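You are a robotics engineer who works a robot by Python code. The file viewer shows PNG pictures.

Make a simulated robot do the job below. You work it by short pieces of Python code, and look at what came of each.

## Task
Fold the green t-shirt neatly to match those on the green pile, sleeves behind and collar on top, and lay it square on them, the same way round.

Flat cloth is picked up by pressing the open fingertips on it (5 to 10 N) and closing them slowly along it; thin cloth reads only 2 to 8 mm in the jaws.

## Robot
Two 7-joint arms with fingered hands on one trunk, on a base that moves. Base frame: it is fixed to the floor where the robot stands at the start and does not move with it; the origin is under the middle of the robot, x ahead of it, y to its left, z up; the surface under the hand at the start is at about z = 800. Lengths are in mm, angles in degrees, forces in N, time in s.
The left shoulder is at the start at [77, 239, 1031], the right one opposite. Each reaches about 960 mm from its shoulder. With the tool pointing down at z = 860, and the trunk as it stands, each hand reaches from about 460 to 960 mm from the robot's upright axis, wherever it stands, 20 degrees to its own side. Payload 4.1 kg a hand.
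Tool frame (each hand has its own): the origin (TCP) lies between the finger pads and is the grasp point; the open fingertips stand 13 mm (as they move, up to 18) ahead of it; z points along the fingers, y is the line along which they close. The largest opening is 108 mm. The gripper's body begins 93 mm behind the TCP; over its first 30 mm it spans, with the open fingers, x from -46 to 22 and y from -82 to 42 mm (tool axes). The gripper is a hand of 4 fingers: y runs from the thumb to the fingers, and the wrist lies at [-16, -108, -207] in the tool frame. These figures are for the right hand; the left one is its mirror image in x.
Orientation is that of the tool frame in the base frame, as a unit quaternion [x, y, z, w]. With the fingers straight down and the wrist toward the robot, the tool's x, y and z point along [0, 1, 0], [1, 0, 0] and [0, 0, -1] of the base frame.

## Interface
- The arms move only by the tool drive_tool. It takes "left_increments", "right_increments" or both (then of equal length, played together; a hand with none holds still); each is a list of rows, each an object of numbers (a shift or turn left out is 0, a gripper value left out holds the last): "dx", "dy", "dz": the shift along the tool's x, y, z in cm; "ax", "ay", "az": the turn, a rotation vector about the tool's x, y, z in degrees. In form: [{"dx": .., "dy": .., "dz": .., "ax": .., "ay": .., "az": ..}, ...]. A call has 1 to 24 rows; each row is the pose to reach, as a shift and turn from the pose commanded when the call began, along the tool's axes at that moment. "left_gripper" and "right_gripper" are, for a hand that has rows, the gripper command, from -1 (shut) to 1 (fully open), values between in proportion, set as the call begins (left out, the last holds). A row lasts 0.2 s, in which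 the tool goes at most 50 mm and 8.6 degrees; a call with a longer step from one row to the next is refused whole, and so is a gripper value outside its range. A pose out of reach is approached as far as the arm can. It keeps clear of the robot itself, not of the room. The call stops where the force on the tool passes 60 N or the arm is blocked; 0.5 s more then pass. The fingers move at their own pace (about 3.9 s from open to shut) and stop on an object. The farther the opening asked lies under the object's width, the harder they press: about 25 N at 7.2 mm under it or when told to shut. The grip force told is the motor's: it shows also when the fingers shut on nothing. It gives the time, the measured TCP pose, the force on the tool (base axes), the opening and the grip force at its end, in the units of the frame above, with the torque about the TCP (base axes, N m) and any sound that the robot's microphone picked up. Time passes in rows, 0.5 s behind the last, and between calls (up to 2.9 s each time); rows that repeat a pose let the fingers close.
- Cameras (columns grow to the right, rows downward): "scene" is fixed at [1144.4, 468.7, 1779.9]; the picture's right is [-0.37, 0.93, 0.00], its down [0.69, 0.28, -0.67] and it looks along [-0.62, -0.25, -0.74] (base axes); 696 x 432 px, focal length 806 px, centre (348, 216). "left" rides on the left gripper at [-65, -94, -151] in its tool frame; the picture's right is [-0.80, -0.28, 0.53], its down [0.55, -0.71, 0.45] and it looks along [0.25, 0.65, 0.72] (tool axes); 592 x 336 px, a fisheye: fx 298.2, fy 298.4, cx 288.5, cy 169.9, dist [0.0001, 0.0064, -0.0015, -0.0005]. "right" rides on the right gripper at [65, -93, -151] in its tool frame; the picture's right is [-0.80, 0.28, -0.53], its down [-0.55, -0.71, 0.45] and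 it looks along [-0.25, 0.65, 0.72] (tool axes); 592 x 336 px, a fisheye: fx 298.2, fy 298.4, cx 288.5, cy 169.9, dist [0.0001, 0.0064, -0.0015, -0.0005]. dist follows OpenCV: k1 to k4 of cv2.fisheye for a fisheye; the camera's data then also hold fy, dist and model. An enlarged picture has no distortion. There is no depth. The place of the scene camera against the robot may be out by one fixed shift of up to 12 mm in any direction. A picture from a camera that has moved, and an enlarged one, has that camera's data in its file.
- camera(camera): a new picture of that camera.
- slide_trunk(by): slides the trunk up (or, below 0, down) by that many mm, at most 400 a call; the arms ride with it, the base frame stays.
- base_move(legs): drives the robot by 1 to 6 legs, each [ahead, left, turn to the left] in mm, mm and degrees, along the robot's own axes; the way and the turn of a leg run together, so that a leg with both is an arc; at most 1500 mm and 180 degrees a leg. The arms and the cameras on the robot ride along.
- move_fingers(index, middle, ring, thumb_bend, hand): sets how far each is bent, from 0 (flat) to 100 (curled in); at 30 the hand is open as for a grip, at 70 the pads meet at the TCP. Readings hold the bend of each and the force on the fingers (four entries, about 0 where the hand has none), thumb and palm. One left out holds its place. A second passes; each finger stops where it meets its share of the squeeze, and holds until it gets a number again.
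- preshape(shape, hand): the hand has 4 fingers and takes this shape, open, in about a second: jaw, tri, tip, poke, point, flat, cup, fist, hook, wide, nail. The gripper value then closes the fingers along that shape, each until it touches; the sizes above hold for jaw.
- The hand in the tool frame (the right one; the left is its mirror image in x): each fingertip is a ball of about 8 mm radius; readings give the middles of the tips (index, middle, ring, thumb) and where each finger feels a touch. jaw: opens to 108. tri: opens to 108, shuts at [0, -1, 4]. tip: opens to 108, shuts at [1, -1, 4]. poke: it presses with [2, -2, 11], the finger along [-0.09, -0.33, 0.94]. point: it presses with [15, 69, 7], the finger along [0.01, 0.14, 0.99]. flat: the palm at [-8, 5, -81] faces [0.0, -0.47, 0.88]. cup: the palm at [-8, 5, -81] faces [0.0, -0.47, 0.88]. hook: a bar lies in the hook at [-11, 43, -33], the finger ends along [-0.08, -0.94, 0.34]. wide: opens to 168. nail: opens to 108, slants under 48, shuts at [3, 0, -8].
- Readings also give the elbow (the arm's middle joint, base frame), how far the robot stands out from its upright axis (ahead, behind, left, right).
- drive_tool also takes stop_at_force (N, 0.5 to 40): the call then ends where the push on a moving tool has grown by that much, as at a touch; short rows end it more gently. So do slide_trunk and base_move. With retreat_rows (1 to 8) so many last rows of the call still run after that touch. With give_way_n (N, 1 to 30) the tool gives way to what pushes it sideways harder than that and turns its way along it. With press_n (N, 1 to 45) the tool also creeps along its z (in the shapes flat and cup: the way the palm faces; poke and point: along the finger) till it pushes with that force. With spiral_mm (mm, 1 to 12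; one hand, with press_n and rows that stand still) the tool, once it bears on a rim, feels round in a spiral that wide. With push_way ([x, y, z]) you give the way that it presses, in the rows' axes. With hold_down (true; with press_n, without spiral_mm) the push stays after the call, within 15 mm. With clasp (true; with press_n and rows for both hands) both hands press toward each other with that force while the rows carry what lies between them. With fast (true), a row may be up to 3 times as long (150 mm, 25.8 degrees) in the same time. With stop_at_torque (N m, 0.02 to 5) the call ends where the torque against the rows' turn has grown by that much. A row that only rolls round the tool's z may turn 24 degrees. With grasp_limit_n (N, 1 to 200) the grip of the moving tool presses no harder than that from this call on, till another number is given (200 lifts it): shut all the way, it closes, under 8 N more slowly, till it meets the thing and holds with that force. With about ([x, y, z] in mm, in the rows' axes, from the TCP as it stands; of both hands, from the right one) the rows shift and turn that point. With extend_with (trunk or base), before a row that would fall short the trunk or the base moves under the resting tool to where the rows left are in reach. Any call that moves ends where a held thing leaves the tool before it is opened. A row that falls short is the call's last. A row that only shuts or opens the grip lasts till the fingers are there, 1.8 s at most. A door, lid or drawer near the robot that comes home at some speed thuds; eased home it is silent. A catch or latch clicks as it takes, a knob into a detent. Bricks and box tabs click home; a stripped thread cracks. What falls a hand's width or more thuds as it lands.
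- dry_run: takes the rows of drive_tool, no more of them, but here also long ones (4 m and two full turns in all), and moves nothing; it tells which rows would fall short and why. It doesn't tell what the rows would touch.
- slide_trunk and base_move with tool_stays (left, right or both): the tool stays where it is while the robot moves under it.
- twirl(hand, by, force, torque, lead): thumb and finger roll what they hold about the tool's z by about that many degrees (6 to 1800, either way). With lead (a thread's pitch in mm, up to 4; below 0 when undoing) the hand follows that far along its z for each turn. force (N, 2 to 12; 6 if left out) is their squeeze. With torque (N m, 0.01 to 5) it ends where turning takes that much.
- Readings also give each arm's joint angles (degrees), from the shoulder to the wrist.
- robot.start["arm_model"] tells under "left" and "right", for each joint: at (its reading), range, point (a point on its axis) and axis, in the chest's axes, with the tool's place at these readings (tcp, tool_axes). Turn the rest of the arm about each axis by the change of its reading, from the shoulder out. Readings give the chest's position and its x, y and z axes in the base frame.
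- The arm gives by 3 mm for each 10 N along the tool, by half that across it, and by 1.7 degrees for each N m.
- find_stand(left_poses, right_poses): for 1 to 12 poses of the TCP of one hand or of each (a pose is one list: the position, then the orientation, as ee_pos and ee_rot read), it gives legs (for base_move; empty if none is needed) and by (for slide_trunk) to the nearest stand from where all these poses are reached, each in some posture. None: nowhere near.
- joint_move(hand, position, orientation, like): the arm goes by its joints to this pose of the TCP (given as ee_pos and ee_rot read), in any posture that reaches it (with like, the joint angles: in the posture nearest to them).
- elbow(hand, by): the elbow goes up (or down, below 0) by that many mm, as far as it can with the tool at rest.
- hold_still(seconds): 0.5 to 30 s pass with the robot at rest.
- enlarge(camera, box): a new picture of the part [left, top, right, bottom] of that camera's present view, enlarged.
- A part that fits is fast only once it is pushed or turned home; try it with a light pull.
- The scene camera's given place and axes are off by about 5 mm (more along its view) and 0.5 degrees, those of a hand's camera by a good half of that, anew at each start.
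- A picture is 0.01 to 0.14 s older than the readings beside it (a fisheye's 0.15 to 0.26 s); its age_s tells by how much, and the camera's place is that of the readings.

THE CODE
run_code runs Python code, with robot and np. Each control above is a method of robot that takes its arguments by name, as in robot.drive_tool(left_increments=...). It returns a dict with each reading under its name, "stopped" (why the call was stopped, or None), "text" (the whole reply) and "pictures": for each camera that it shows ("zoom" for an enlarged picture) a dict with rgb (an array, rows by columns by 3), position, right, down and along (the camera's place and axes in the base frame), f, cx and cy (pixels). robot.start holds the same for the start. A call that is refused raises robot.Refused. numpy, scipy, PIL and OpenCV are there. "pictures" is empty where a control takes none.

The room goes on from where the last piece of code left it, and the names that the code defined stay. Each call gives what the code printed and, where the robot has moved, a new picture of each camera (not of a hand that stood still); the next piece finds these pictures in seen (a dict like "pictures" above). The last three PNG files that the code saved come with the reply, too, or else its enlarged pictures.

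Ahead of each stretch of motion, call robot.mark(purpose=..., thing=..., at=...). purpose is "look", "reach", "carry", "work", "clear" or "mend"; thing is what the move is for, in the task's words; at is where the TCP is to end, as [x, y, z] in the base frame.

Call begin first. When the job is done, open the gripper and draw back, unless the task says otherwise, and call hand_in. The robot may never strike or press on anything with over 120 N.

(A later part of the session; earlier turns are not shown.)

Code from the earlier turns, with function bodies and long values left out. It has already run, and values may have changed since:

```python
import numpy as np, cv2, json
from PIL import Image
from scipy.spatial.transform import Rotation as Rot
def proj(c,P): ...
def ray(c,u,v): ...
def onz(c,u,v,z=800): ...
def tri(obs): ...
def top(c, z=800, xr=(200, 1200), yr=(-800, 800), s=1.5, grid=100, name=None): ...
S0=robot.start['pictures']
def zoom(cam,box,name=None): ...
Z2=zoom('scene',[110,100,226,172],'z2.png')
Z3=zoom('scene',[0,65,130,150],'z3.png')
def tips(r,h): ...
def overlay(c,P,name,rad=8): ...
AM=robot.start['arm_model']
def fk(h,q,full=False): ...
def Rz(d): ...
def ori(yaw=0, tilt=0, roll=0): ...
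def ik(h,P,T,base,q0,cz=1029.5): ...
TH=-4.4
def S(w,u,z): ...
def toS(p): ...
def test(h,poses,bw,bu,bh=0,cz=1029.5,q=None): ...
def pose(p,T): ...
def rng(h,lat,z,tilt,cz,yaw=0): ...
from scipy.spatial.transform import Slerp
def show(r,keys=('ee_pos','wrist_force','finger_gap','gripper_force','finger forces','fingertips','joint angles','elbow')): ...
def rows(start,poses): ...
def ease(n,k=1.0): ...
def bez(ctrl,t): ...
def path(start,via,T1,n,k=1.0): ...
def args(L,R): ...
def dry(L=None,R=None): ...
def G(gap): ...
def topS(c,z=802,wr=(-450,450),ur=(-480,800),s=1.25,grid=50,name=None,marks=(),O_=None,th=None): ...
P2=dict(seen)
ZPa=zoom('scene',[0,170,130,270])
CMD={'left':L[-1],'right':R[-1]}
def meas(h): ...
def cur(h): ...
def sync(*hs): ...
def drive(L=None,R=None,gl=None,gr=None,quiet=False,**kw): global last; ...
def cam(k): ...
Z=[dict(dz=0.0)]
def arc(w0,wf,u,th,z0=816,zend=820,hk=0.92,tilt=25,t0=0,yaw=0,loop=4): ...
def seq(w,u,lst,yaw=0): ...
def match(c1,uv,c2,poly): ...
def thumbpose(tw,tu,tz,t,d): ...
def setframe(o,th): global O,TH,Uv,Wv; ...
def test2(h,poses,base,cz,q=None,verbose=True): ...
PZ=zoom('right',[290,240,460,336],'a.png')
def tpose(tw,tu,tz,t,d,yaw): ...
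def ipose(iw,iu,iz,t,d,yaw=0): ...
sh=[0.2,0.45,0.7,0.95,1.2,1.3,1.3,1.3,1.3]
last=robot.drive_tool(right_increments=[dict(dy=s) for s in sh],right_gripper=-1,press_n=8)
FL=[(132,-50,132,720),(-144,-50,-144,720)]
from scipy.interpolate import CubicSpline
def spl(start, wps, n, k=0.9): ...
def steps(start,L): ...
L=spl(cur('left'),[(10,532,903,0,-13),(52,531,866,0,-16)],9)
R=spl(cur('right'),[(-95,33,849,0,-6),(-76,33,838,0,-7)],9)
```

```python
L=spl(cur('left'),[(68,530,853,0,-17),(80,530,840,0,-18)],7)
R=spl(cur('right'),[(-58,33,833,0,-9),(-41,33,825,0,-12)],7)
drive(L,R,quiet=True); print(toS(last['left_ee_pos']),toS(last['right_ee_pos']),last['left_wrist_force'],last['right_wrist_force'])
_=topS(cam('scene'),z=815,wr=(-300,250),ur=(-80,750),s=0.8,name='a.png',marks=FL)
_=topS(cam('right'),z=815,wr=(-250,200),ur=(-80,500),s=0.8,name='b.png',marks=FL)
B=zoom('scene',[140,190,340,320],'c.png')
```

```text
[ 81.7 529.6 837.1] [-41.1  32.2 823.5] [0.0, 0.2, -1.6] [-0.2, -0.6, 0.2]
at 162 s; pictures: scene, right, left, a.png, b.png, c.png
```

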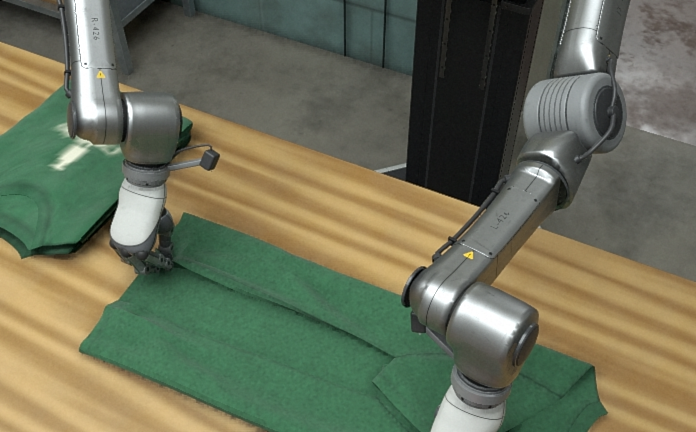

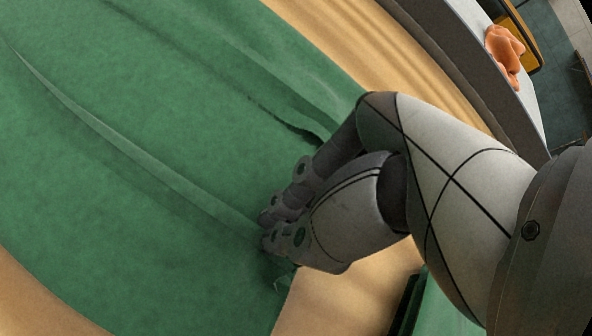

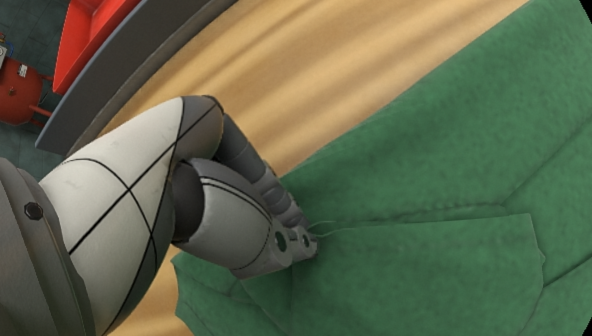

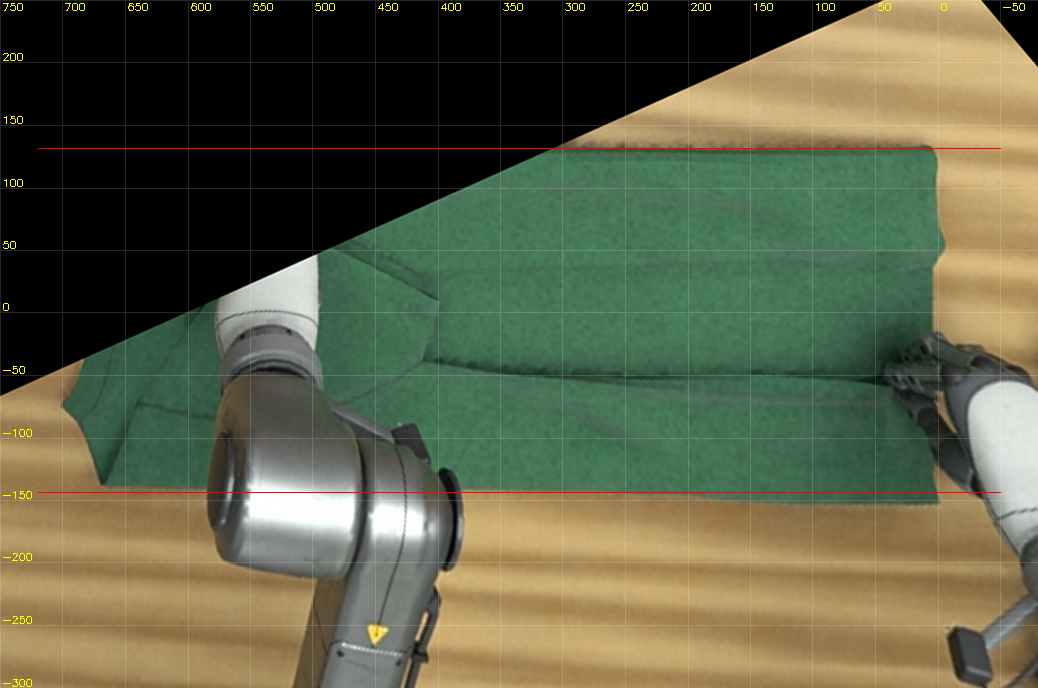

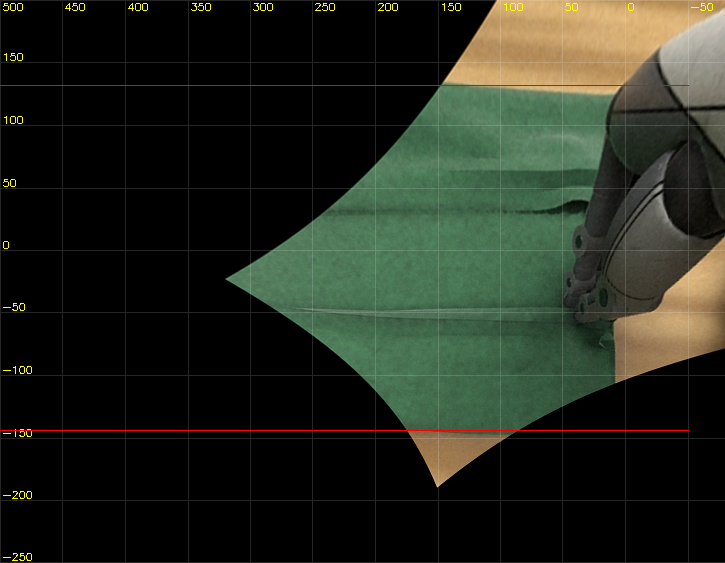

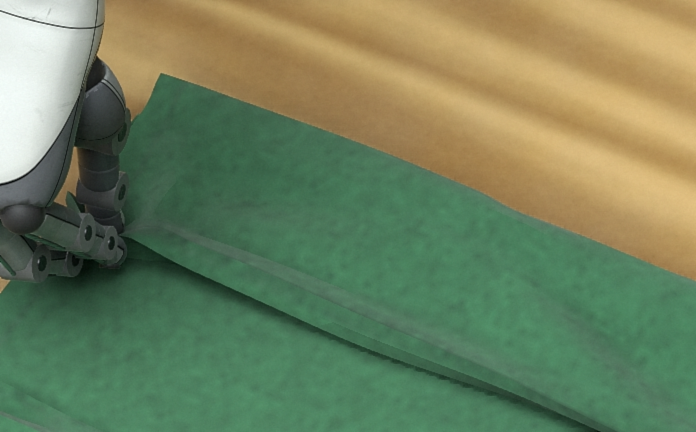

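```python
robot.mark(purpose='clear',thing='near flap of the green t-shirt',at=[float(v) for v in S(100,530,930)])
R=seq(-41,33,[(2,0,825,-7),(7,0,825,-1),(14,0,825.5,4),(23,0,826,7),(33,0,826,8),(43,0,827,8),(52,0,830,8),(58,0,838,7),(60,0,854,5),(58,0,876,3),(54,0,898,1),(51,0,914,0),(50,0,920,0)])
L=seq(80,530,[(1,0,841,-16),(4,0,841,-12),(8,0,841,-8),(14,0,841,-5),(21,0,842,-3),(28,0,844,-2),(33,0,850,-1),(35,0,862,0),(34,0,880,0),(30,0,900,0),(25,0,918,0),(21,0,930,0),(20,0,934,0)])
drive(L,R,G(30),G(30))
_=topS(cam('scene'),z=815,wr=(-300,250),ur=(-80,750),s=0.8,name='a.png',marks=FL)
B=zoom('scene',[70,195,300,370],'c.png')
```

```text
t 166.1 stopped None base [-142.3, 180.5, -4.6] chest z 1270.9
left S [100.5 528.7 931.9] z-axis [-0.006, 0.006, -1.0] yaw -2.5
    {'ee_pos': [702.1, 412.9, 931.9], 'wrist_force': [0.3, -0.4, -3.1], 'finger_gap': 30.4, 'gripper_force': 0.0, 'finger forces': [0.1, 0.0, 0.1, 0.1, 0.0, 0.0], 'fingertips': [[0.8, 22.7, 4.9], [9.1, -4.9, -51.0], [27.1, -6.7, -60.4], [1.5, -23.6, 3.4]], 'joint angles': [45.7, 23.0, -14.7, 69.2, 20.1, -73.4, 20.7], 'elbow': [267.0, 486.0, 1053.0]}
right S [  9.   33.2 918.3] z-axis [0.001, -0.001, -1.0] yaw -2.1
    {'ee_pos': [591.6, -78.7, 918.3], 'wrist_force': [0.2, 0.1, -0.9], 'finger_gap': 31.2, 'gripper_force': 0.0, 'finger forces': [0.0, 0.0, 0.0, 0.0, 0.0, 0.0], 'fingertips': [[8.2, 22.8, 4.7], [-9.6, 23.3, 3.4], [-27.6, 21.9, 0.4], [-0.9, -23.9, 3.3]], 'joint angles': [82.6, 49.1, -98.0, 74.8, -114.4, 39.2, -121.2], 'elbow': [252.0, -270.0, 1295.0]}
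at 166 s; pictures: scene, right, left, a.png, c.png
```

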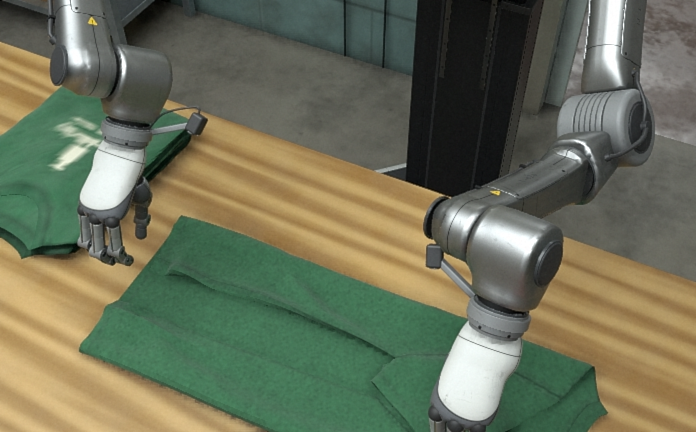

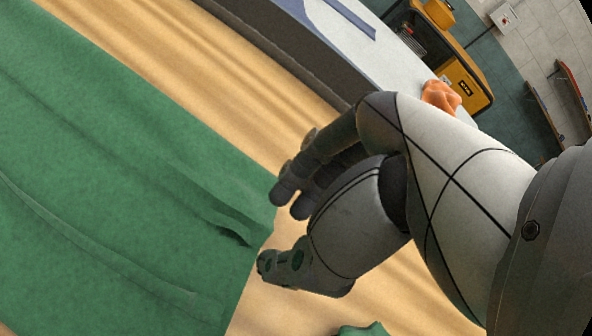

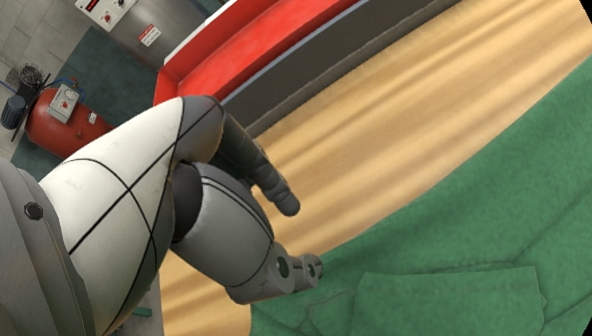

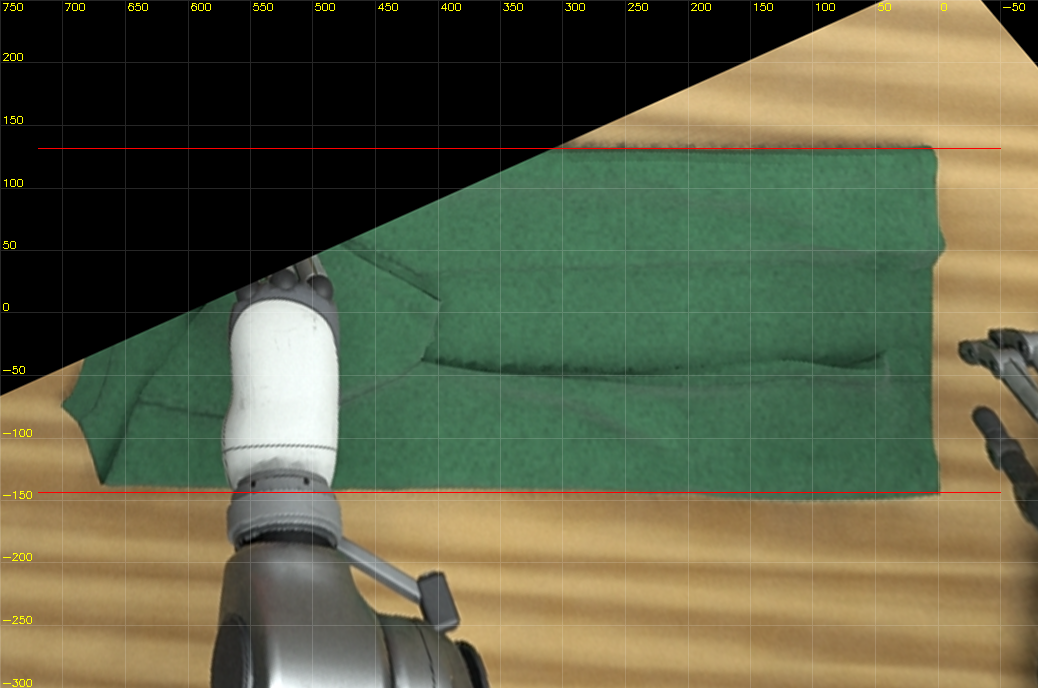

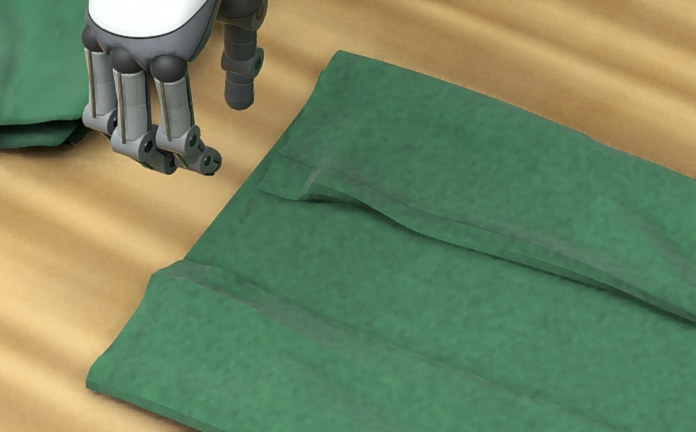

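```python
Image.fromarray(ZPa['rgb']).save('a.png')
Image.fromarray(PZ['rgb']).save('b.png')
ZPb=zoom('scene',[0,65,200,190],'c.png')
print(PZ['position'])
```

```text
[ 355.    -9.  1109.4]
at 166 s; pictures: a.png, b.png, c.png
```

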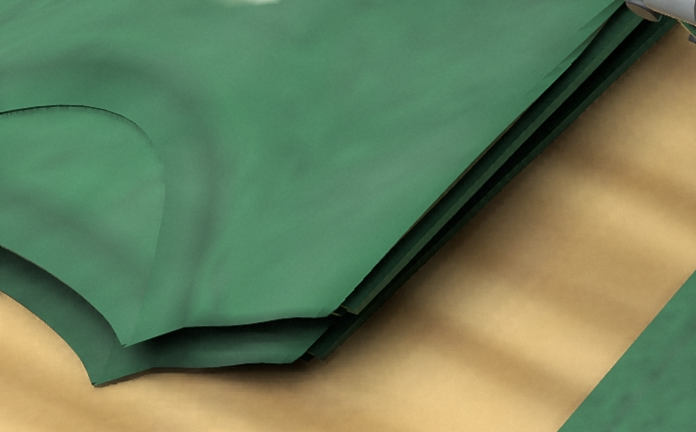

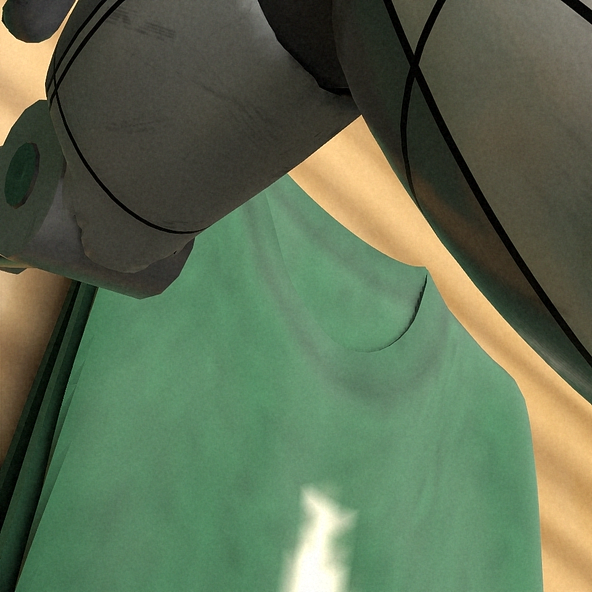

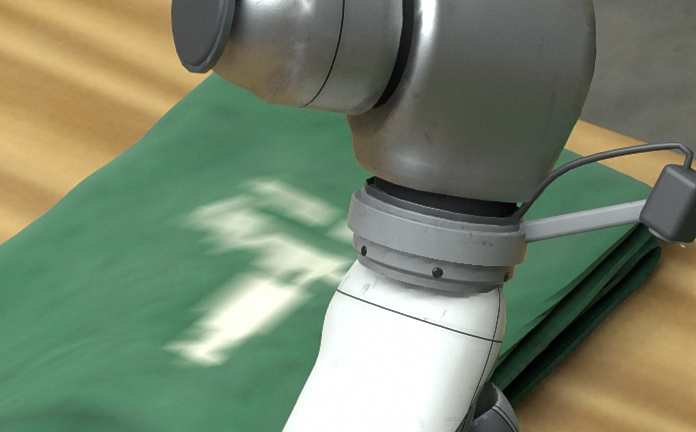

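```python
PO=np.array([420,-330,0.]); PTH=-6.5
def toP(p): d=np.array(p,float)-PO; return Rz(PTH).T@d
def Pp(a,b,z): return PO+Rz(PTH)@np.array([a,b,z],float)
for k,o in {'printL':[(ZPb,215,363),(PZ,304,488)],'printR':[(ZPb,165,348),(PZ,358,513)],'tipL':[(ZPa,125,347),(PZ,287,174)]}.items():
    p,e=tri(o); print(k,p,toP(p),e)
poly=[(0,112),(40,106),(80,105),(120,116),(150,140),(163,175),(163,230),(150,300)]
for uv in [(365,351),(340,346),(320,330),(300,300)]:
    s_,d=match(PZ,uv,ZPa,poly); print('neckline',toP(S(*s_)),d)
for z in (825,830,835,840):
    print(z,'tipR',toP(onz(PZ,427,268,z)),'shR',toP(onz(PZ,520,385,z)),'edgeR',toP(onz(PZ,543,580,z)),'| scene: tipL',toP(onz(ZPa,125,347,z)),'shL',toP(onz(ZPa,330,316,z)),'near',toP(onz(Z2,380,80,z)),toP(onz(Z3,440,68,z)))
```

```text
printL [ 440.6 -322.8  836.8] [ 19.7   9.5 836.8] [array([4.7, 6.1]), array([9.1, 4.6])]
printR [ 441.7 -351.2  838.4] [ 23.9 -18.6 838.4] [array([3. , 4.5]), array([6.4, 3.5])]
tipL [ 582.5 -304.3  813.6] [158.5  43.9 813.6] [array([-23.2, -23.7]), array([-22.6,  -7.6])]
neckline [ 91.6 -16.7 834.2] 0.1
neckline [ 87.9  -5.1 830. ] 0.4
neckline [ 89.5   6.2 827.7] 0.3
neckline [ 97.1  19.  825.7] 0.3
825 tipR [167.8 -70.9 825. ] shR [ 145.2 -149.1  825. ] edgeR [  58.7 -159.2  825. ] | scene: tipL [168.5  68.8 825. ] shL [122.7 123.1 825. ] near [-196.3   70.6  825. ] [-199.6 -133.6  825. ]
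830 tipR [163.  -64.1 830. ] shR [ 140.9 -141.   830. ] edgeR [  55.9 -150.9  830. ] | scene: tipL [170.9  73.  830. ] shL [125.3 127.1 830. ] near [-192.    74.8  830. ] [-195.2 -128.3  830. ]
835 tipR [158.3 -57.4 835. ] shR [ 136.6 -132.9  835. ] edgeR [  53.1 -142.6  835. ] | scene: tipL [173.3  77.2 835. ] shL [128. 131. 835.] near [-187.6   79.1  835. ] [-190.9 -123.   835. ]
840 tipR [153.6 -50.7 840. ] shR [ 132.3 -124.8  840. ] edgeR [  50.3 -134.3  840. ] | scene: tipL [175.7  81.4 840. ] shL [130.6 135.  840. ] near [-183.3   83.3  840. ] [-186.5 -117.7  840. ]
at 166 s; pictures: none, as the robot has not moved
```

```python
def rod(a,t):
    K=np.array([[0,-a[2],a[1]],[a[2],0,-a[0]],[-a[1],a[0],0]]); return np.eye(3)+np.sin(t)*K+(1-np.cos(t))*K@K
MD={h:dict(ax=np.array(AM[h]['axis'])/np.linalg.norm(AM[h]['axis'],axis=1)[:,None],pt=np.array(AM[h]['point']),at=np.array(AM[h]['at']),tcp=np.array(AM[h]['tcp']),ta=np.array(AM[h]['tool_axes']).T,rg=np.array(AM[h]['range'])) for h in AM}
def fkj(h,q):
    m=MD[h]; R=np.eye(3); t=np.zeros(3); pts=[]; axs=[]
    for i in range(7):
        pts.append(R@m['pt'][i]+t); axs.append(R@m['ax'][i])
        Ri=rod(m['ax'][i],np.radians(q[i]-m['at'][i])); t=R@(m['pt'][i]-Ri@m['pt'][i])+t; R=R@Ri
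    return R@m['tcp']+t,R@m['ta'],np.array(pts),np.array(axs)
def ik2(h,P,T,base,q0,cz,it=40):
    Rb=Rz(base[2]); Pc=Rb.T@(np.array(P)-[base[0],base[1],cz])-[3,2,0]; Tc=Rb.T@T; rg=MD[h]['rg']; q=np.array(q0,float)
    for k in range(it):
        p,t,pts,axs=fkj(h,q); E=Tc@t.T; w=0.5*np.array([E[2,1]-E[1,2],E[0,2]-E[2,0],E[1,0]-E[0,1]])
        e=np.r_[Pc-p,300*w]; err=np.linalg.norm(e)
        if err<0.5 and k>2: break
        J=np.vstack([np.cross(axs,p-pts).T,300*axs.T])
        mg=np.minimum(q-rg[:,0],rg[:,1]-q); g=np.where(q-rg[:,0]<rg[:,1]-q,1,-1)*np.clip(20-mg,0,20)/20*0.03
        Ji=J.T@np.linalg.inv(J@J.T+100*np.eye(6)); dq=Ji@(e*min(1,80/max(err,1e-6)))+(np.eye(7)-Ji@J)@g
        q=np.clip(q+np.degrees(dq),rg[:,0]+1,rg[:,1]-1)
    W=(pts+[3,2,0])@Rb.T+[base[0],base[1],cz]
    return q,err,W,float(np.min(np.minimum(q-rg[:,0],rg[:,1]-q)))
def segd(a,b,c,d):
    t=np.linspace(0,1,12)[:,None]; X=a+t*(b-a); Y=c+t*(d-c); return np.min(np.linalg.norm(X[:,None]-Y[None],axis=2))
def armgap(WL,WR,pl,pr):
    A=[WL[1],WL[3],WL[5],pl]; B=[WR[1],WR[3],WR[5],pr]
    return min(segd(A[i],A[i+1],B[j],B[j+1]) for i in range(3) for j in range(3))
def run2(LP,RP,base,cz,ql,qr,verbose=False):
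    worst=0; mm=999; gap=999; ez=9999
    for (pl,Tl),(pr,Tr) in zip(LP,RP):
        ql,el,WL,ml=ik2('left',pl,Tl,base,ql,cz); qr,er,WR,mr=ik2('right',pr,Tr,base,qr,cz)
        g=armgap(WL,WR,pl,pr); worst=max(worst,el,er); mm=min(mm,ml,mr); gap=min(gap,g); ez=min(ez,WL[3][2],WR[3][2])
        if verbose: print(np.round(toS(pl)),round(el),np.round(ql),np.round(toS(WL[3])),'|',round(er),np.round(qr),np.round(toS(WR[3])),round(g))
    return round(worst),round(mm),round(gap),round(ez),ql,qr
def pair(u,z,tilt,yaw=-90,wl=98,wr=-108): return (S(wl,u,z),ori(TH+yaw,tilt)),(S(wr,u,z),ori(TH+yaw,tilt))
def pairs(lst): 
    x=[pair(*a) for a in lst]; return [a for a,b in x],[b for a,b in x]
def bpose(bw,bu,bh): b=S(bw,bu,0); return (b[0],b[1],TH+bh)
print(toS([-142.3,180.5,0]))
qL=np.array(last['left_joint angles']); qR=np.array(last['right_joint angles'])
import time; t0=time.time()
for bh in (0,-25,-45):
  for bw in (-650,-580):
    for bu in (250,400,550):
        b=bpose(bw,bu,bh); res=[]
        LP,RP=pairs([(100,930,0,-30),(60,930,0,-60),(22,900,0),(22,818,0)])
        r=run2(LP,RP,b,1270,qL,qR); ql,qr=r[4:]; r0=run2(LP[-1:],RP[-1:],b,1270,ql,qr); res.append(r0[:4])
        for u,z in ((180,975),(340,1120)):
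            LP,RP=pairs([(u-80,z-75,0),(u,z,0)]); r=run2(LP,RP,b,1270,ql,qr); ql,qr=r[4:]; res.append(r[:4])
        print(bh,bw,bu,res)
print(time.time()-t0)
```

```text
[-734.3  264.1    0. ]
0 -650 250 [(154, 1, 98, 1165), (29, 2, 87, 1195), (0, 1, 110, 1215)]
0 -650 400 [(221, 1, 118, 1157), (126, 1, 97, 1158), (709, 1, 37, 1292)]
0 -650 550 [(527, 1, 182, 1260), (499, 1, 140, 1273), (323, 1, 102, 1232)]
0 -580 250 [(35, 1, 132, 1132), (1201, 1, 41, 1210), (1086, 1, 13, 1327)]
0 -580 400 [(249, 17, 139, 1174), (42, 5, 134, 1199), (0, 1, 180, 1220)]
0 -580 550 [(297, 1, 187, 1208), (652, 1, 106, 1310), (632, 1, 47, 1264)]
-25 -650 250 [(0, 19, 140, 1072), (0, 3, 147, 1060), (39, 1, 152, 1104)]
-25 -650 400 [(129, 27, 149, 1111), (1148, 1, 31, 1239), (1219, 1, 55, 1316)]
-25 -650 550 [(285, 1, 77, 1118), (128, 5, 157, 1160), (728, 1, 67, 1346)]
-25 -580 250 [(0, 13, 170, 1016), (0, 1, 177, 1022), (0, 1, 175, 1075)]
-25 -580 400 [(0, 19, 164, 1138), (0, 3, 156, 1027), (0, 1, 163, 1035)]
-25 -580 550 [(272, 17, 117, 1207), (33, 14, 158, 1198), (0, 1, 206, 1240)]
-45 -650 250 [(0, 3, 161, 1016), (96, 1, 174, 1035), (256, 1, 206, 1107)]
-45 -650 400 [(0, 17, 166, 1068), (0, 13, 178, 1053), (21, 1, 188, 1094)]
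-45 -650 550 [(410, 1, 160, 1174), (1243, 1, 45, 1241), (1205, 1, 40, 949)]
-45 -580 250 [(0, 14, 185, 985), (0, 1, 190, 1010), (132, 1, 193, 1087)]
-45 -580 400 [(0, 26, 194, 1018), (0, 7, 202, 1019), (0, 1, 201, 1067)]
-45 -580 550 [(55, 20, 192, 1122), (0, 18, 206, 1175), (0, 3, 206, 1269)]
1.057020902633667
at 166 s; pictures: none, as the robot has not moved
```

```python
out=[]
for cz in (1270,1330):
 for bh in (-30,-40,-50):
  for bw in (-680,-640,-600):
    for bu in (380,440,500):
        b=bpose(bw,bu,bh)
        LP,RP=pairs([(100,930,0,-30),(60,930,0,-60),(22,900,0),(22,818,0)])
        r=run2(LP,RP,b,cz,qL,qR); ql,qr=r[4:]
        LP,RP=pairs([(22,818,0),(100,900,4),(180,975,8),(260,1050,12),(340,1120,15)]); r1=run2(LP,RP,b,cz,ql,qr)
        if r1[0]>3: continue
        best=[]
        for D in (250,320,400):
            ql,qr=r1[4:]; ok=True
            for f in (0.25,0.5,0.75,1):
                r=run2(LP[-1:],RP[-1:],bpose(bw,bu+D*f,bh),cz,ql,qr); ql,qr=r[4:]; ok&=r[0]<3
            L2,R2=pairs([(420,1060,15),(500,985,17),(580,910,19),(655,845,20),(660,825,0)]); r2=run2(L2,R2,bpose(bw,bu+D,bh),cz,ql,qr)
            if ok and r2[0]<3: best.append((D,r2[1:4]))
        print(cz,bh,bw,bu,r1[1:4],best)
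```

```text
1270 -30 -600 380 (1, 170, 1042) []
1270 -40 -600 440 (1, 179, 1037) []
1270 -50 -600 500 (1, 185, 1037) []
1330 -40 -600 440 (1, 175, 1175) []
1330 -50 -600 500 (1, 181, 1175) []
at 166 s; pictures: none, as the robot has not moved
```

```python
def fmap(bw,bh,cz,tilt=10,yaw=-90):
    b=bpose(bw,440,bh)
    LP,RP=pairs([(100,930,0,-30),(100,930,0,-60),(150,930,0,yaw)]); r=run2(LP,RP,b,cz,qL,qR)
    print('bw',bw,'bh',bh,'cz',cz,'tilt',tilt)
    q0=r[4:]
    for z in (830,930,1030,1130,1230):
        LP,RP=pairs([(150,z,tilt,yaw)]); rr=run2(LP*2,RP*2,b,cz,*q0); q1=rr[4:]; row={}
        for us in (range(150,-151,-50),range(200,551,50)):
            ql,qr=q1
            for u in us:
                (pl,Tl),(pr,Tr)=pair(u,z,tilt,yaw)
                ql,el,WL,ml=ik2('left',pl,Tl,b,ql,cz); qr,er,WR,mr=ik2('right',pr,Tr,b,qr,cz)
                row[u]=('L' if el>3 else '.')+('R' if er>3 else '.')
        print(z,' '.join(f'{u-440}:{row[u]}' for u in sorted(row)))
fmap(-620,-40,1270); fmap(-620,-40,1350); fmap(-620,-55,1300); fmap(-620,-40,1300,tilt=25)
```

```text
bw -620 bh -40 cz 1270 tilt 10
830 -590:L. -540:L. -490:L. -440:.. -390:.. -340:.. -290:.. -240:.. -190:.. -140:.R -90:.R -40:.R 10:.R 60:.R 110:.R
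930 -590:L. -540:L. -490:.. -440:.. -390:.. -340:.. -290:.. -240:.. -190:.. -140:.. -90:.R -40:.R 10:.R 60:.R 110:.R
1030 -590:L. -540:L. -490:.. -440:.. -390:.. -340:.. -290:.. -240:.. -190:.. -140:.. -90:.. -40:.R 10:.R 60:.R 110:.R
1130 -590:L. -540:.. -490:.. -440:.. -390:.. -340:.. -290:.. -240:.. -190:.. -140:.. -90:.. -40:.. 10:.R 60:.R 110:.R
1230 -590:L. -540:L. -490:.. -440:.. -390:.. -340:.. -290:.. -240:.. -190:.. -140:.. -90:.. -40:.. 10:.R 60:.R 110:.R
bw -620 bh -40 cz 1350 tilt 10
830 -590:L. -540:L. -490:L. -440:L. -390:.. -340:.. -290:.. -240:.. -190:.R -140:.R -90:.R -40:.R 10:.R 60:.R 110:.R
930 -590:L. -540:L. -490:L. -440:.. -390:.. -340:.. -290:.. -240:.. -190:.. -140:.R -90:.R -40:.R 10:.R 60:.R 110:.R
1030 -590:L. -540:L. -490:.. -440:.. -390:.. -340:.. -290:.. -240:.. -190:.. -140:.. -90:.R -40:.R 10:.R 60:.R 110:.R
1130 -590:L. -540:L. -490:.. -440:.. -390:.. -340:.. -290:.. -240:.. -190:.. -140:.. -90:.. -40:.R 10:.R 60:.R 110:.R
1230 -590:L. -540:.. -490:.. -440:.. -390:.. -340:.. -290:.. -240:.. -190:.. -140:.. -90:.. -40:.. 10:.R 60:.R 110:.R
bw -620 bh -55 cz 1300 tilt 10
830 -590:LR -540:LR -490:.. -440:.. -390:.. -340:.R -290:.R -240:.R -190:.R -140:.R -90:.R -40:.R 10:.R 60:.R 110:.R
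930 -590:L. -540:.. -490:.. -440:.. -390:.. -340:.. -290:.. -240:.R -190:.R -140:.R -90:.R -40:.R 10:.R 60:.R 110:.R
1030 -590:.. -540:.. -490:.. -440:.. -390:.. -340:.. -290:.. -240:.. -190:.R -140:.R -90:.R -40:.R 10:.R 60:.R 110:.R
1130 -590:.. -540:.. -490:.. -440:.. -390:.. -340:.. -290:.. -240:.. -190:.. -140:.R -90:.R -40:.R 10:.R 60:.R 110:.R
1230 -590:.. -540:.. -490:.. -440:.. -390:.. -340:.. -290:.. -240:.. -190:.. -140:.. -90:.R -40:.R 10:.R 60:.R 110:.R
bw -620 bh -40 cz 1300 tilt 25
830 -590:L. -540:L. -490:L. -440:.. -390:.. -340:.. -290:.. -240:.R -190:.R -140:.R -90:.R -40:.R 10:.R 60:.R 110:.R
930 -590:L. -540:L. -490:.. -440:.. -390:.. -340:.. -290:.. -240:.. -190:.R -140:.R -90:.R -40:.R 10:.R 60:.R 110:.R
1030 -590:L. -540:.. -490:.. -440:.. -390:.. -340:.. -290:.. -240:.. -190:.. -140:.R -90:.R -40:.R 10:.R 60:.R 110:.R
1130 -590:L. -540:.. -490:.. -440:.. -390:.. -340:.. -290:.. -240:.. -190:.. -140:.. -90:.R -40:.R 10:.R 60:.R 110:.R
1230 -590:L. -540:.. -490:.. -440:.. -390:.. -340:.. -290:.. -240:.. -190:.. -140:.. -90:.. -40:.R 10:.R 60:.R 110:.R
at 166 s; pictures: none, as the robot has not moved
```

```python
def hmap(h,bw,bh,cz,yaw,tilts=(0,),w=None,zs=(825,980,1130,1220)):
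    b=bpose(bw,400,bh); w=(98 if h=='left' else -108) if w is None else w
    q=qL if h=='left' else qR; u0=(250 if h=='left' else 120)
    for f in (0.25,0.5,0.75,1): q,e,W,m=ik2(h,S(w,u0,930),ori(TH+yaw*f,0),b,q,cz)
    s=f'{h} bw{bw} bh{bh} cz{cz} yaw{yaw}: '
    for tilt in tilts:
      for z in zs:
        q1=q
        for f in (0.5,1): q1,e,W,m=ik2(h,S(w,u0,930+(z-930)*f),ori(TH+yaw,tilt*f),b,q1,cz)
        lim=[]
        for d in (-1,1):
            qq=q1; ok=None
            for u in range(u0,u0+d*900,d*25):
                qq,e,W,m=ik2(h,S(w,u,z),ori(TH+yaw,tilt),b,qq,cz)
                if e>3:
                    if ok is not None or abs(u-u0)>300: break
                else: ok=u-400
            lim.append(ok)
        s+=f' t{tilt} z{z}{lim}'
    print(s)
for bw in (-620,-700):
  for bh in (0,-20,-35):
    hmap('left',bw,bh,1270,-90); hmap('right',bw,bh,1270,-90); hmap('right',bw,bh,1270,-60)
    if bh==0: hmap('right',bw,bh,1270,90)
    print()
```

```text
left bw-620 bh0 cz1270 yaw-90:  t0 z825[None, 350] t0 z980[-200, 450] t0 z1130[-200, 450] t0 z1220[-175, 425]
right bw-620 bh0 cz1270 yaw-90:  t0 z825[-855, 170] t0 z980[-905, 220] t0 z1130[-930, 220] t0 z1220[-905, 195]
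right bw-620 bh0 cz1270 yaw-60:  t0 z825[-880, 195] t0 z980[-905, 245] t0 z1130[-905, 270] t0 z1220[-905, 270]
right bw-620 bh0 cz1270 yaw90:  t0 z825[-330, 295] t0 z980[None, 370] t0 z1130[None, 395] t0 z1220[None, 420]

left bw-620 bh-20 cz1270 yaw-90:  t0 z825[-300, 450] t0 z980[-350, 525] t0 z1130[-375, 525] t0 z1220[-350, 500]
right bw-620 bh-20 cz1270 yaw-90:  t0 z825[-805, 20] t0 z980[-855, 70] t0 z1130[-855, 120] t0 z1220[-855, 120]
right bw-620 bh-20 cz1270 yaw-60:  t0 z825[-830, 70] t0 z980[-880, 120] t0 z1130[-880, 170] t0 z1220[-880, 195]

left bw-620 bh-35 cz1270 yaw-90:  t0 z825[-400, 475] t0 z980[-450, 525] t0 z1130[-475, 525] t0 z1220[-450, 475]
right bw-620 bh-35 cz1270 yaw-90:  t0 z825[-705, -80] t0 z980[-780, -30] t0 z1130[-780, 20] t0 z1220[-780, 45]
right bw-620 bh-35 cz1270 yaw-60:  t0 z825[-755, -30] t0 z980[-805, 20] t0 z1130[-830, 95] t0 z1220[-805, 120]

left bw-700 bh0 cz1270 yaw-90:  t0 z825[None, None] t0 z980[None, 150] t0 z1130[None, 225] t0 z1220[None, None]
right bw-700 bh0 cz1270 yaw-90:  t0 z825[-805, 95] t0 z980[-855, 170] t0 z1130[-855, 170] t0 z1220[-830, 145]
right bw-700 bh0 cz1270 yaw-60:  t0 z825[-830, 170] t0 z980[-880, 220] t0 z1130[-880, 245] t0 z1220[-855, 220]
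right bw-700 bh0 cz1270 yaw90:  t0 z825[None, None] t0 z980[None, None] t0 z1130[None, None] t0 z1220[None, None]

left bw-700 bh-20 cz1270 yaw-90:  t0 z825[None, -100] t0 z980[-225, 400] t0 z1130[-250, 400] t0 z1220[-225, 375]
right bw-700 bh-20 cz1270 yaw-90:  t0 z825[-705, -30] t0 z980[-780, 20] t0 z1130[-780, 45] t0 z1220[-755, 45]
right bw-700 bh-20 cz1270 yaw-60:  t0 z825[-755, 45] t0 z980[-805, 95] t0 z1130[-805, 120] t0 z1220[-805, 120]

left bw-700 bh-35 cz1270 yaw-90:  t0 z825[-275, 350] t0 z980[-350, 425] t0 z1130[-375, 425] t0 z1220[-350, 400]
right bw-700 bh-35 cz1270 yaw-90:  t0 z825[-555, -180] t0 z980[-655, -105] t0 z1130[-680, -55] t0 z1220[-655, -55]
right bw-700 bh-35 cz1270 yaw-60:  t0 z825[-655, -80] t0 z980[-730, -30] t0 z1130[-730, 20] t0 z1220[-705, 45]
at 166 s; pictures: none, as the robot has not moved
```

```python
import os
fs=sorted(os.listdir('.')); print(len(fs)); print([f for f in fs if 'left' in f])
im=Image.open([f for f in fs if 'left' in f and f[0].isdigit()][-1]); print(im.info)
```

```text
25
['top_left.png']
Traceback (most recent call last):
  File "code82", line 4, in <module>
    im=Image.open([f for f in fs if 'left' in f and f[0].isdigit()][-1]); print(im.info)
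                  ~~~~~~~~~~~~~~~~~~~~~~~~~~~~~~~~~~~~~~~~~~~~~~~~~^^^^
IndexError: list index out of range
at 166 s; pictures: none, as the robot has not moved
```

```python
print(fs)
c0=S0['left']; p0=np.array(robot.start['left_ee_pos']); T0=Rot.from_quat(robot.start['left_ee_rot']).as_matrix()
def mkcam(p,T):
    c={k:v for k,v in c0.items() if k!='rgb'}; M=T@T0.T
    c['position']=np.array(p)+M@(c0['position']-p0)
    for k in ('right','down','along'): c[k]=M@c0[k]
    return c
ca=mkcam([336.5,463.1,960.8],ori(-2.3,0)); cb=mkcam([241.7,428.2,816.2],ori(-4.1,3.3)); cc=mkcam([184.2,444.6,835.6],ori(-4.0,27.9)); cd=mkcam([228.6,428.8,803.7],ori(-4.1,36.8))
toB=lambda p:Rz(-4.6).T@(np.array(p)-[-142.3,180.5,0])
p,e=tri([(ca,524,320),(cb,507,316)]); print(toB(p),e)
for z in (200,250,300,350): print(z,[toB(onz(ca,u,v,z)) for u,v in [(524,320),(530,336),(592,268)]],[toB(onz(cb,u,v,z)) for u,v in [(507,316),(512,336),(588,250)]])
print('table corner',toS(onz(cc,122,326,800)),toS(onz(P2['left'],273,178,800)),toS(onz(P2['left'],325,336,800)))
p,e=tri([(cc,327,258),(cd,345,300)]); print('far junction',toS(p),e)
print([toS(onz(cc,175,328,z)) for z in (760,720,680)])
```

```text
['.link', '.mark', '.new', '.shown', 'a.png', 'b.png', 'c.png', 'now.json', 'pics', 'printed.txt', 'top_left.png', 'top_right.png', 'top_scene.png', 'z1.png', 'z2.png', 'z3.png', 'z4.png', 'z5.png', 'z6.png', 'z7.png', 'z8.png', 'z9.png', 'za.png', 'zb.png', 'zc.png']
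[258.  104.1 150.7] [array([-2.4,  3.4]), array([ 2.7, -4. ])]
200 [array([268. , 101.5, 200. ]), array([217.6, 105. , 200. ]), array([ 269.8, -149.8,  200. ])] [array([253.5, 120.7, 200. ]), array([205. , 131.5, 200. ]), array([ 258. , -135.6,  200. ])]
250 [array([273.2, 109.7, 250. ]), array([225.6, 113. , 250. ]), array([ 274.9, -127.8,  250. ])] [array([254. , 126.7, 250. ]), array([208.7, 136.8, 250. ]), array([ 258.2, -112.7,  250. ])]
300 [array([278.4, 117.9, 300. ]), array([233.6, 121.1, 300. ]), array([ 280.1, -105.7,  300. ])] [array([254.5, 132.7, 300. ]), array([212.4, 142.1, 300. ]), array([258.4, -89.9, 300. ])]
350 [array([283.7, 126.2, 350. ]), array([241.6, 129.1, 350. ]), array([285.2, -83.7, 350. ])] [array([255. , 138.7, 350. ]), array([216.1, 147.4, 350. ]), array([258.6, -67. , 350. ])]
table corner [-355.2  848.7  800. ] [324.1 842.7 800. ] [-71.8 870.8 800. ]
far junction [ 760.4  954.6 -159.9] [array([2. , 1.8]), array([-2. , -1.9])]
[array([-354.2,  775.6,  760. ]), array([-300.8,  847.3,  720. ]), array([-247.4,  919.1,  680. ])]
at 166 s; pictures: none, as the robot has not moved
```

```python
def pair(u,z,tilt,yl=-90,yr=-85,wl=98,wr=-108): return (S(wl,u,z),ori(TH+yl,tilt)),(S(wr,u,z),ori(TH+yr,tilt))
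for b1,b2,cz in [((-600,320,-22),(-635,690,-22),1270),((-610,360,-28),(-640,720,-25),1270)]:
    print(b1,b2)
    LP,RP=pairs([(200,930,0,-20,-20),(100,930,0,-45,-45),(60,930,0,-70,-70),(22,900,0),(22,818,0),(100,900,3),(180,975,6),(260,1050,9),(340,1120,12)])
    r=run2(LP[:4],RP[:4],bpose(*b1),cz,qL,qR); r=run2(LP[4:],RP[4:],bpose(*b1),cz,*r[4:],verbose=True)
    for f in (0.25,0.5,0.75,1): r=run2(LP[-1:],RP[-1:],bpose(*(np.array(b1)*(1-f)+f*np.array(b2))),cz,*r[4:],verbose=f==1)
    L2,R2=pairs([(420,1060,12),(500,985,14),(580,910,16),(655,845,18),(660,825,0),(560,950,0),(450,1080,0),(340,1200,0)]); r=run2(L2,R2,bpose(*b2),cz,*r[4:],verbose=True)
```

```text
(-600, 320, -22) (-635, 690, -22)
[ 98.  22. 818.] 0 [ 57.   6. -33.  45.  60. -60. -42.] [-140.  354. 1080.] | 0 [  73.   26.  -92.   83. -126.   96.  -38.] [-286. -122. 1184.] 167
[ 98. 100. 900.] 0 [ 47.  19. -28.  75.  60. -73. -32.] [-128.  456. 1048.] | 0 [  80.   19.  -88.   86. -119.  108.  -33.] [-252.  -70. 1221.] 178
[ 98. 180. 975.] 0 [ 43.  28. -21.  91.  67. -81. -28.] [-122.  529. 1051.] | 0 [  91.    9.  -87.   83. -109.  114.  -28.] [-224.    5. 1274.] 183
[  98.  260. 1050.] 0 [ 41.  37. -11. 100.  77. -88. -26.] [-118.  590. 1071.] | 0 [106.   0. -90.  73. -94. 114. -28.] [-223.   97. 1350.] 184
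[  98.  340. 1120.] 0 [ 40.  45.  -1. 103.  88. -93. -26.] [-119.  642. 1099.] | 0 [122. -10. -94.  58. -81. 114. -35.] [-256.  197. 1409.] 181
[  98.  340. 1120.] 0 [ 74.  13. -25.  55.  69. -73. -30.] [-123.  718. 1202.] | 0 [ 115.   34. -110.   90.  -95.   96.  -46.] [-334.  280. 1468.] 184
[  98.  420. 1060.] 0 [ 61.  20. -23.  71.  69. -75. -29.] [-122.  793. 1129.] | 0 [ 111.   22. -109.   86.  -94.   97.  -38.] [-291.  339. 1426.] 185
[ 98. 500. 985.] 0 [ 48.  25. -20.  80.  71. -73. -35.] [-144.  863. 1069.] | 0 [ 106.    7. -110.   76.  -94.   99.  -31.] [-259.  418. 1360.] 167
[ 98. 580. 910.] 0 [ 38.  29. -16.  81.  76. -71. -46.] [-175.  921. 1031.] | 0 [ 100.   -9. -112.   59.  -94.  100.  -31.] [-259.  505. 1281.] 138
[ 98. 655. 845.] 0 [ 31.  32. -12.  76.  83. -70. -59.] [-201.  960. 1012.] | 47 [  87.  -22. -109.   33. -107.  105.  -40.] [-288.  565. 1190.] 125
[ 98. 660. 825.] 0 [ 36.  32. -23.  77.  69. -73. -47.] [-180.  945. 1030.] | 0 [  86.  -14. -102.   48. -104.   93.  -35.] [-272.  514. 1198.] 129
[ 98. 560. 950.] 0 [ 48.  29. -25.  81.  67. -81. -33.] [-140.  885. 1076.] | 0 [ 97.   8. -98.  74. -99.  98. -32.] [-256.  395. 1304.] 168
[  98.  450. 1080.] 0 [ 66.  22. -27.  70.  68. -85. -25.] [-109.  789. 1164.] | 0 [105.  28. -95.  87. -95. 101. -41.] [-300.  293. 1402.] 189
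[  98.  340. 1200.] 0 [ 94.   9. -28.  30.  72. -81. -34.] [-146.  657. 1325.] | 0 [112.  45. -94.  87. -93. 103. -58.] [-372.  224. 1469.] 163
(-610, 360, -28) (-640, 720, -25)
[ 98.  22. 818.] 0 [ 57.   8. -31.  41.  61. -58. -42.] [-137.  356. 1088.] | 0 [  74.   22.  -92.   76. -127.   92.  -46.] [-327.  -89. 1187.] 170
[ 98. 100. 900.] 0 [ 47.  21. -26.  74.  60. -72. -30.] [-120.  465. 1051.] | 0 [  82.   16.  -89.   81. -122.  104.  -41.] [-294.  -46. 1227.] 184
[ 98. 180. 975.] 0 [ 42.  31. -19.  91.  66. -80. -26.] [-112.  540. 1052.] | 0 [  90.    8.  -85.   79. -115.  113.  -37.] [-267.   18. 1266.] 189
[  98.  260. 1050.] 0 [ 39.  40.  -9. 101.  76. -86. -24.] [-107.  602. 1071.] | 0 [ 105.   -1.  -88.   71. -100.  114.  -35.] [-257.  107. 1343.] 191
[  98.  340. 1120.] 0 [ 36.  48.   2. 105.  87. -91. -24.] [-108.  657. 1098.] | 0 [121. -11. -91.  58. -87. 114. -40.] [-280.  205. 1402.] 189
[  98.  340. 1120.] 0 [ 76.  13. -24.  51.  69. -71. -31.] [-124.  720. 1213.] | 0 [ 113.   34. -107.   86.  -99.   96.  -51.] [-356.  291. 1455.] 183
[  98.  420. 1060.] 0 [ 61.  20. -23.  69.  68. -74. -29.] [-119.  799. 1135.] | 0 [ 109.   23. -106.   84.  -98.   98.  -42.] [-313.  346. 1414.] 186
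[ 98. 500. 985.] 0 [ 48.  26. -20.  78.  70. -72. -34.] [-138.  871. 1073.] | 0 [ 105.    8. -108.   75.  -98.   99.  -35.] [-279.  421. 1351.] 172
[ 98. 580. 910.] 0 [ 38.  30. -16.  80.  75. -69. -44.] [-168.  932. 1032.] | 0 [  99.   -8. -110.   59.  -99.  101.  -34.] [-273.  508. 1276.] 146
[ 98. 655. 845.] 0 [ 31.  32. -12.  77.  82. -68. -57.] [-194.  974. 1012.] | 37 [  87.  -22. -108.   34. -111.  104.  -41.] [-300.  577. 1190.] 131
[ 98. 660. 825.] 0 [ 36.  33. -23.  77.  69. -72. -45.] [-173.  957. 1031.] | 0 [  86.  -13. -101.   48. -107.   93.  -38.] [-286.  522. 1196.] 138
[ 98. 560. 950.] 0 [ 48.  29. -25.  80.  67. -79. -31.] [-133.  894. 1079.] | 0 [  96.    8.  -97.   73. -102.   97.  -36.] [-277.  403. 1300.] 174
[  98.  450. 1080.] 0 [ 67.  22. -27.  68.  67. -84. -24.] [-107.  794. 1170.] | 0 [104.  28. -94.  84. -98. 100. -46.] [-324.  307. 1396.] 191
[  98.  340. 1200.] 7 [101.   9. -46.  15.  91. -75. -40.] [-147.  674. 1344.] | 0 [111.  43. -93.  83. -96. 102. -64.] [-393.  246. 1461.] 167
at 166 s; pictures: none, as the robot has not moved
```

```python
lst=[(22,818,0),(18,930,2),(12,1040,4),(10,1130,6),(90,1075,8),(170,1000,9),(250,920,10),(318,848,10),(325,825,0),(220,950,0),(120,1080,0),(20,1200,5)]
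for cz in (1270,1200):
 for b1 in [(-590,300,-15),(-590,330,-20),(-590,360,-24),(-600,380,-28),(-585,400,-28)]:
  for yr in (-85,-70):
    LP,RP=pairs([(200,930,0,-20,-20),(100,930,0,-45,-45),(60,930,0,-70,-60),(22,900,0,-90,yr)])
    r=run2(LP,RP,bpose(*b1),cz,qL,qR); res=[]
    for a in lst:
        LP,RP=pairs([a+(-90,yr)]); r=run2(LP,RP,bpose(*b1),cz,*r[4:]); res.append(r[:3])
    print(cz,b1,yr,' '.join(f'{e}/{m}/{g}' for e,m,g in res))
```

```text
1270 (-590, 300, -15) -85 0/17/160 0/8/176 0/2/190 0/1/199 0/1/195 0/4/177 0/6/146 0/7/110 0/12/121 0/13/170 0/10/195 0/3/202
1270 (-590, 300, -15) -70 0/21/185 0/14/204 0/8/206 0/4/206 0/2/206 0/3/206 0/6/175 0/10/136 0/15/144 0/12/192 0/10/206 0/6/206
1270 (-590, 330, -20) -85 0/19/168 0/10/184 0/4/197 0/1/205 0/1/202 0/3/187 0/5/157 0/7/124 0/11/135 0/12/180 0/9/203 0/4/206
1270 (-590, 330, -20) -70 0/24/193 0/16/206 0/10/206 0/6/206 0/4/206 0/4/206 0/6/188 0/10/152 0/14/157 0/13/203 0/11/206 0/8/206
1270 (-590, 360, -24) -85 0/21/173 0/13/189 0/6/201 0/2/206 0/1/206 0/2/193 0/5/166 0/7/136 0/11/146 0/11/187 0/8/206 0/4/206
1270 (-590, 360, -24) -70 0/27/199 0/19/206 0/13/206 0/9/206 0/6/206 0/6/206 0/7/199 0/10/165 0/14/169 0/13/206 0/12/206 0/10/206
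1270 (-600, 380, -28) -85 0/24/174 0/15/189 0/9/201 0/4/206 0/3/206 0/3/195 0/6/170 0/5/141 0/9/150 0/12/189 0/9/206 0/6/206
1270 (-600, 380, -28) -70 0/29/199 0/23/206 0/17/206 0/12/206 0/9/206 0/8/206 0/9/202 0/9/170 0/12/174 0/15/206 0/13/206 0/12/206
1270 (-585, 400, -28) -85 0/24/179 0/16/194 0/9/206 0/5/206 0/3/206 0/3/202 0/5/179 0/9/151 0/13/160 0/12/196 0/9/206 0/6/206
1270 (-585, 400, -28) -70 0/27/204 0/23/206 0/17/206 0/13/206 0/9/206 0/8/206 0/8/206 0/11/182 0/16/185 0/15/206 0/14/206 0/12/206
1200 (-590, 300, -15) -85 0/16/167 0/9/183 0/3/194 0/1/199 0/2/199 0/5/185 0/7/158 0/9/123 0/16/132 0/14/177 0/10/198 0/2/199
1200 (-590, 300, -15) -70 0/20/193 0/13/206 0/8/206 0/4/206 0/3/206 0/5/206 0/7/185 0/10/149 0/17/153 0/14/196 0/11/206 0/5/206
1200 (-590, 330, -20) -85 0/18/176 0/10/190 0/5/201 0/1/205 0/1/206 0/4/193 0/6/168 0/9/136 0/15/145 0/13/185 0/9/204 0/3/205
1200 (-590, 330, -20) -70 0/22/201 0/16/206 0/11/206 0/7/206 0/5/206 0/6/206 0/8/196 0/10/163 0/17/166 0/14/206 0/11/206 0/7/206
1200 (-590, 360, -24) -85 0/20/181 0/13/194 0/7/205 0/2/206 0/2/206 0/3/199 0/5/177 0/8/147 0/15/154 0/12/192 0/9/206 0/4/206
1200 (-590, 360, -24) -70 0/25/206 0/19/206 0/13/206 0/9/206 0/7/206 0/7/206 0/8/205 0/11/174 0/17/177 0/15/206 0/13/206 0/9/206
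1200 (-600, 380, -28) -85 0/22/181 0/15/195 0/9/205 0/5/206 0/4/206 0/5/201 0/6/180 0/9/150 0/13/158 0/12/194 0/9/206 0/6/206
1200 (-600, 380, -28) -70 0/28/206 0/22/206 0/16/206 0/12/206 0/10/206 0/9/206 0/10/206 0/12/179 0/16/181 0/16/206 0/14/206 0/11/206
1200 (-585, 400, -28) -85 0/23/187 0/15/200 0/10/206 0/5/206 0/4/206 0/5/206 0/6/187 0/9/160 0/16/167 0/13/200 0/10/206 0/6/206
1200 (-585, 400, -28) -70 0/29/206 0/22/206 0/17/206 0/13/206 0/10/206 0/9/206 0/9/206 0/11/188 0/18/190 0/16/206 0/14/206 0/12/206
at 166 s; pictures: none, as the robot has not moved
```

```python
def leg_to(tx,ty,th):
    x,y,h=last['robot x, y, heading']; d=Rz(h).T@[tx-x,ty-y,0]; t=th-h; a=np.radians(t)/2
    v=Rz(-t/2)@d*(a/np.sin(a) if abs(a)>1e-6 else 1); return [float(v[0]),float(v[1]),float(t)]
robot.mark(purpose='reach',thing='hem of the green t-shirt',at=[float(v) for v in S(98,16,820)])
last=robot.preshape(shape='jaw',hand='left')
lg=leg_to(*bpose(-597,385,-28)); print(lg)
last=robot.base_move(legs=[lg]); show(last); sync(); print(toS(last['robot x, y, heading'][:2]+[0]))
_=topS(cam('scene'),z=812,wr=(-300,250),ur=(-80,750),s=0.8,name='a.png',marks=FL)
```

```text
[101.68067468469843, 153.97541901886103, -25.6]
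t 169.6 stopped None base [0.5, 295.1, -30.1] chest z 1270.9
left S [271.3 267.5 931.8] z-axis [-0.004, 0.007, -1.0] yaw -27.9
    {'ee_pos': [862.7, 145.3, 931.8], 'wrist_force': [0.9, -1.6, -0.3], 'finger_gap': 103.4, 'gripper_force': 0.1, 'finger forces': [0.1, 0.0, 0.1, 0.1, 0.0, 0.1], 'fingertips': [[-7.3, 62.2, 3.6], [10.7, 61.5, 4.0], [27.3, 62.1, -0.2], [6.9, -61.4, 2.2]], 'joint angles': [45.7, 23.0, -14.7, 69.2, 20.2, -73.4, 20.7], 'elbow': [501.0, 398.0, 1053.0]}
right S [ -23.7 -140.9  918.7] z-axis [-0.004, -0.0, -1.0] yaw -27.5
    {'ee_pos': [552.3, -251.5, 918.7], 'wrist_force': [1.3, -0.8, 0.2], 'finger_gap': 31.2, 'gripper_force': 0.1, 'finger forces': [0.0, 0.0, 0.0, 0.0, 0.0, 0.1], 'fingertips': [[8.2, 22.8, 4.7], [-9.6, 23.3, 3.4], [-27.6, 21.9, 0.4], [-0.9, -23.9, 3.3]], 'joint angles': [82.6, 49.0, -98.1, 74.4, -113.7, 39.4, -122.0], 'elbow': [164.0, -279.0, 1295.0]}
[-596.   384.1    0. ]
at 170 s; pictures: scene, right, left, a.png
```

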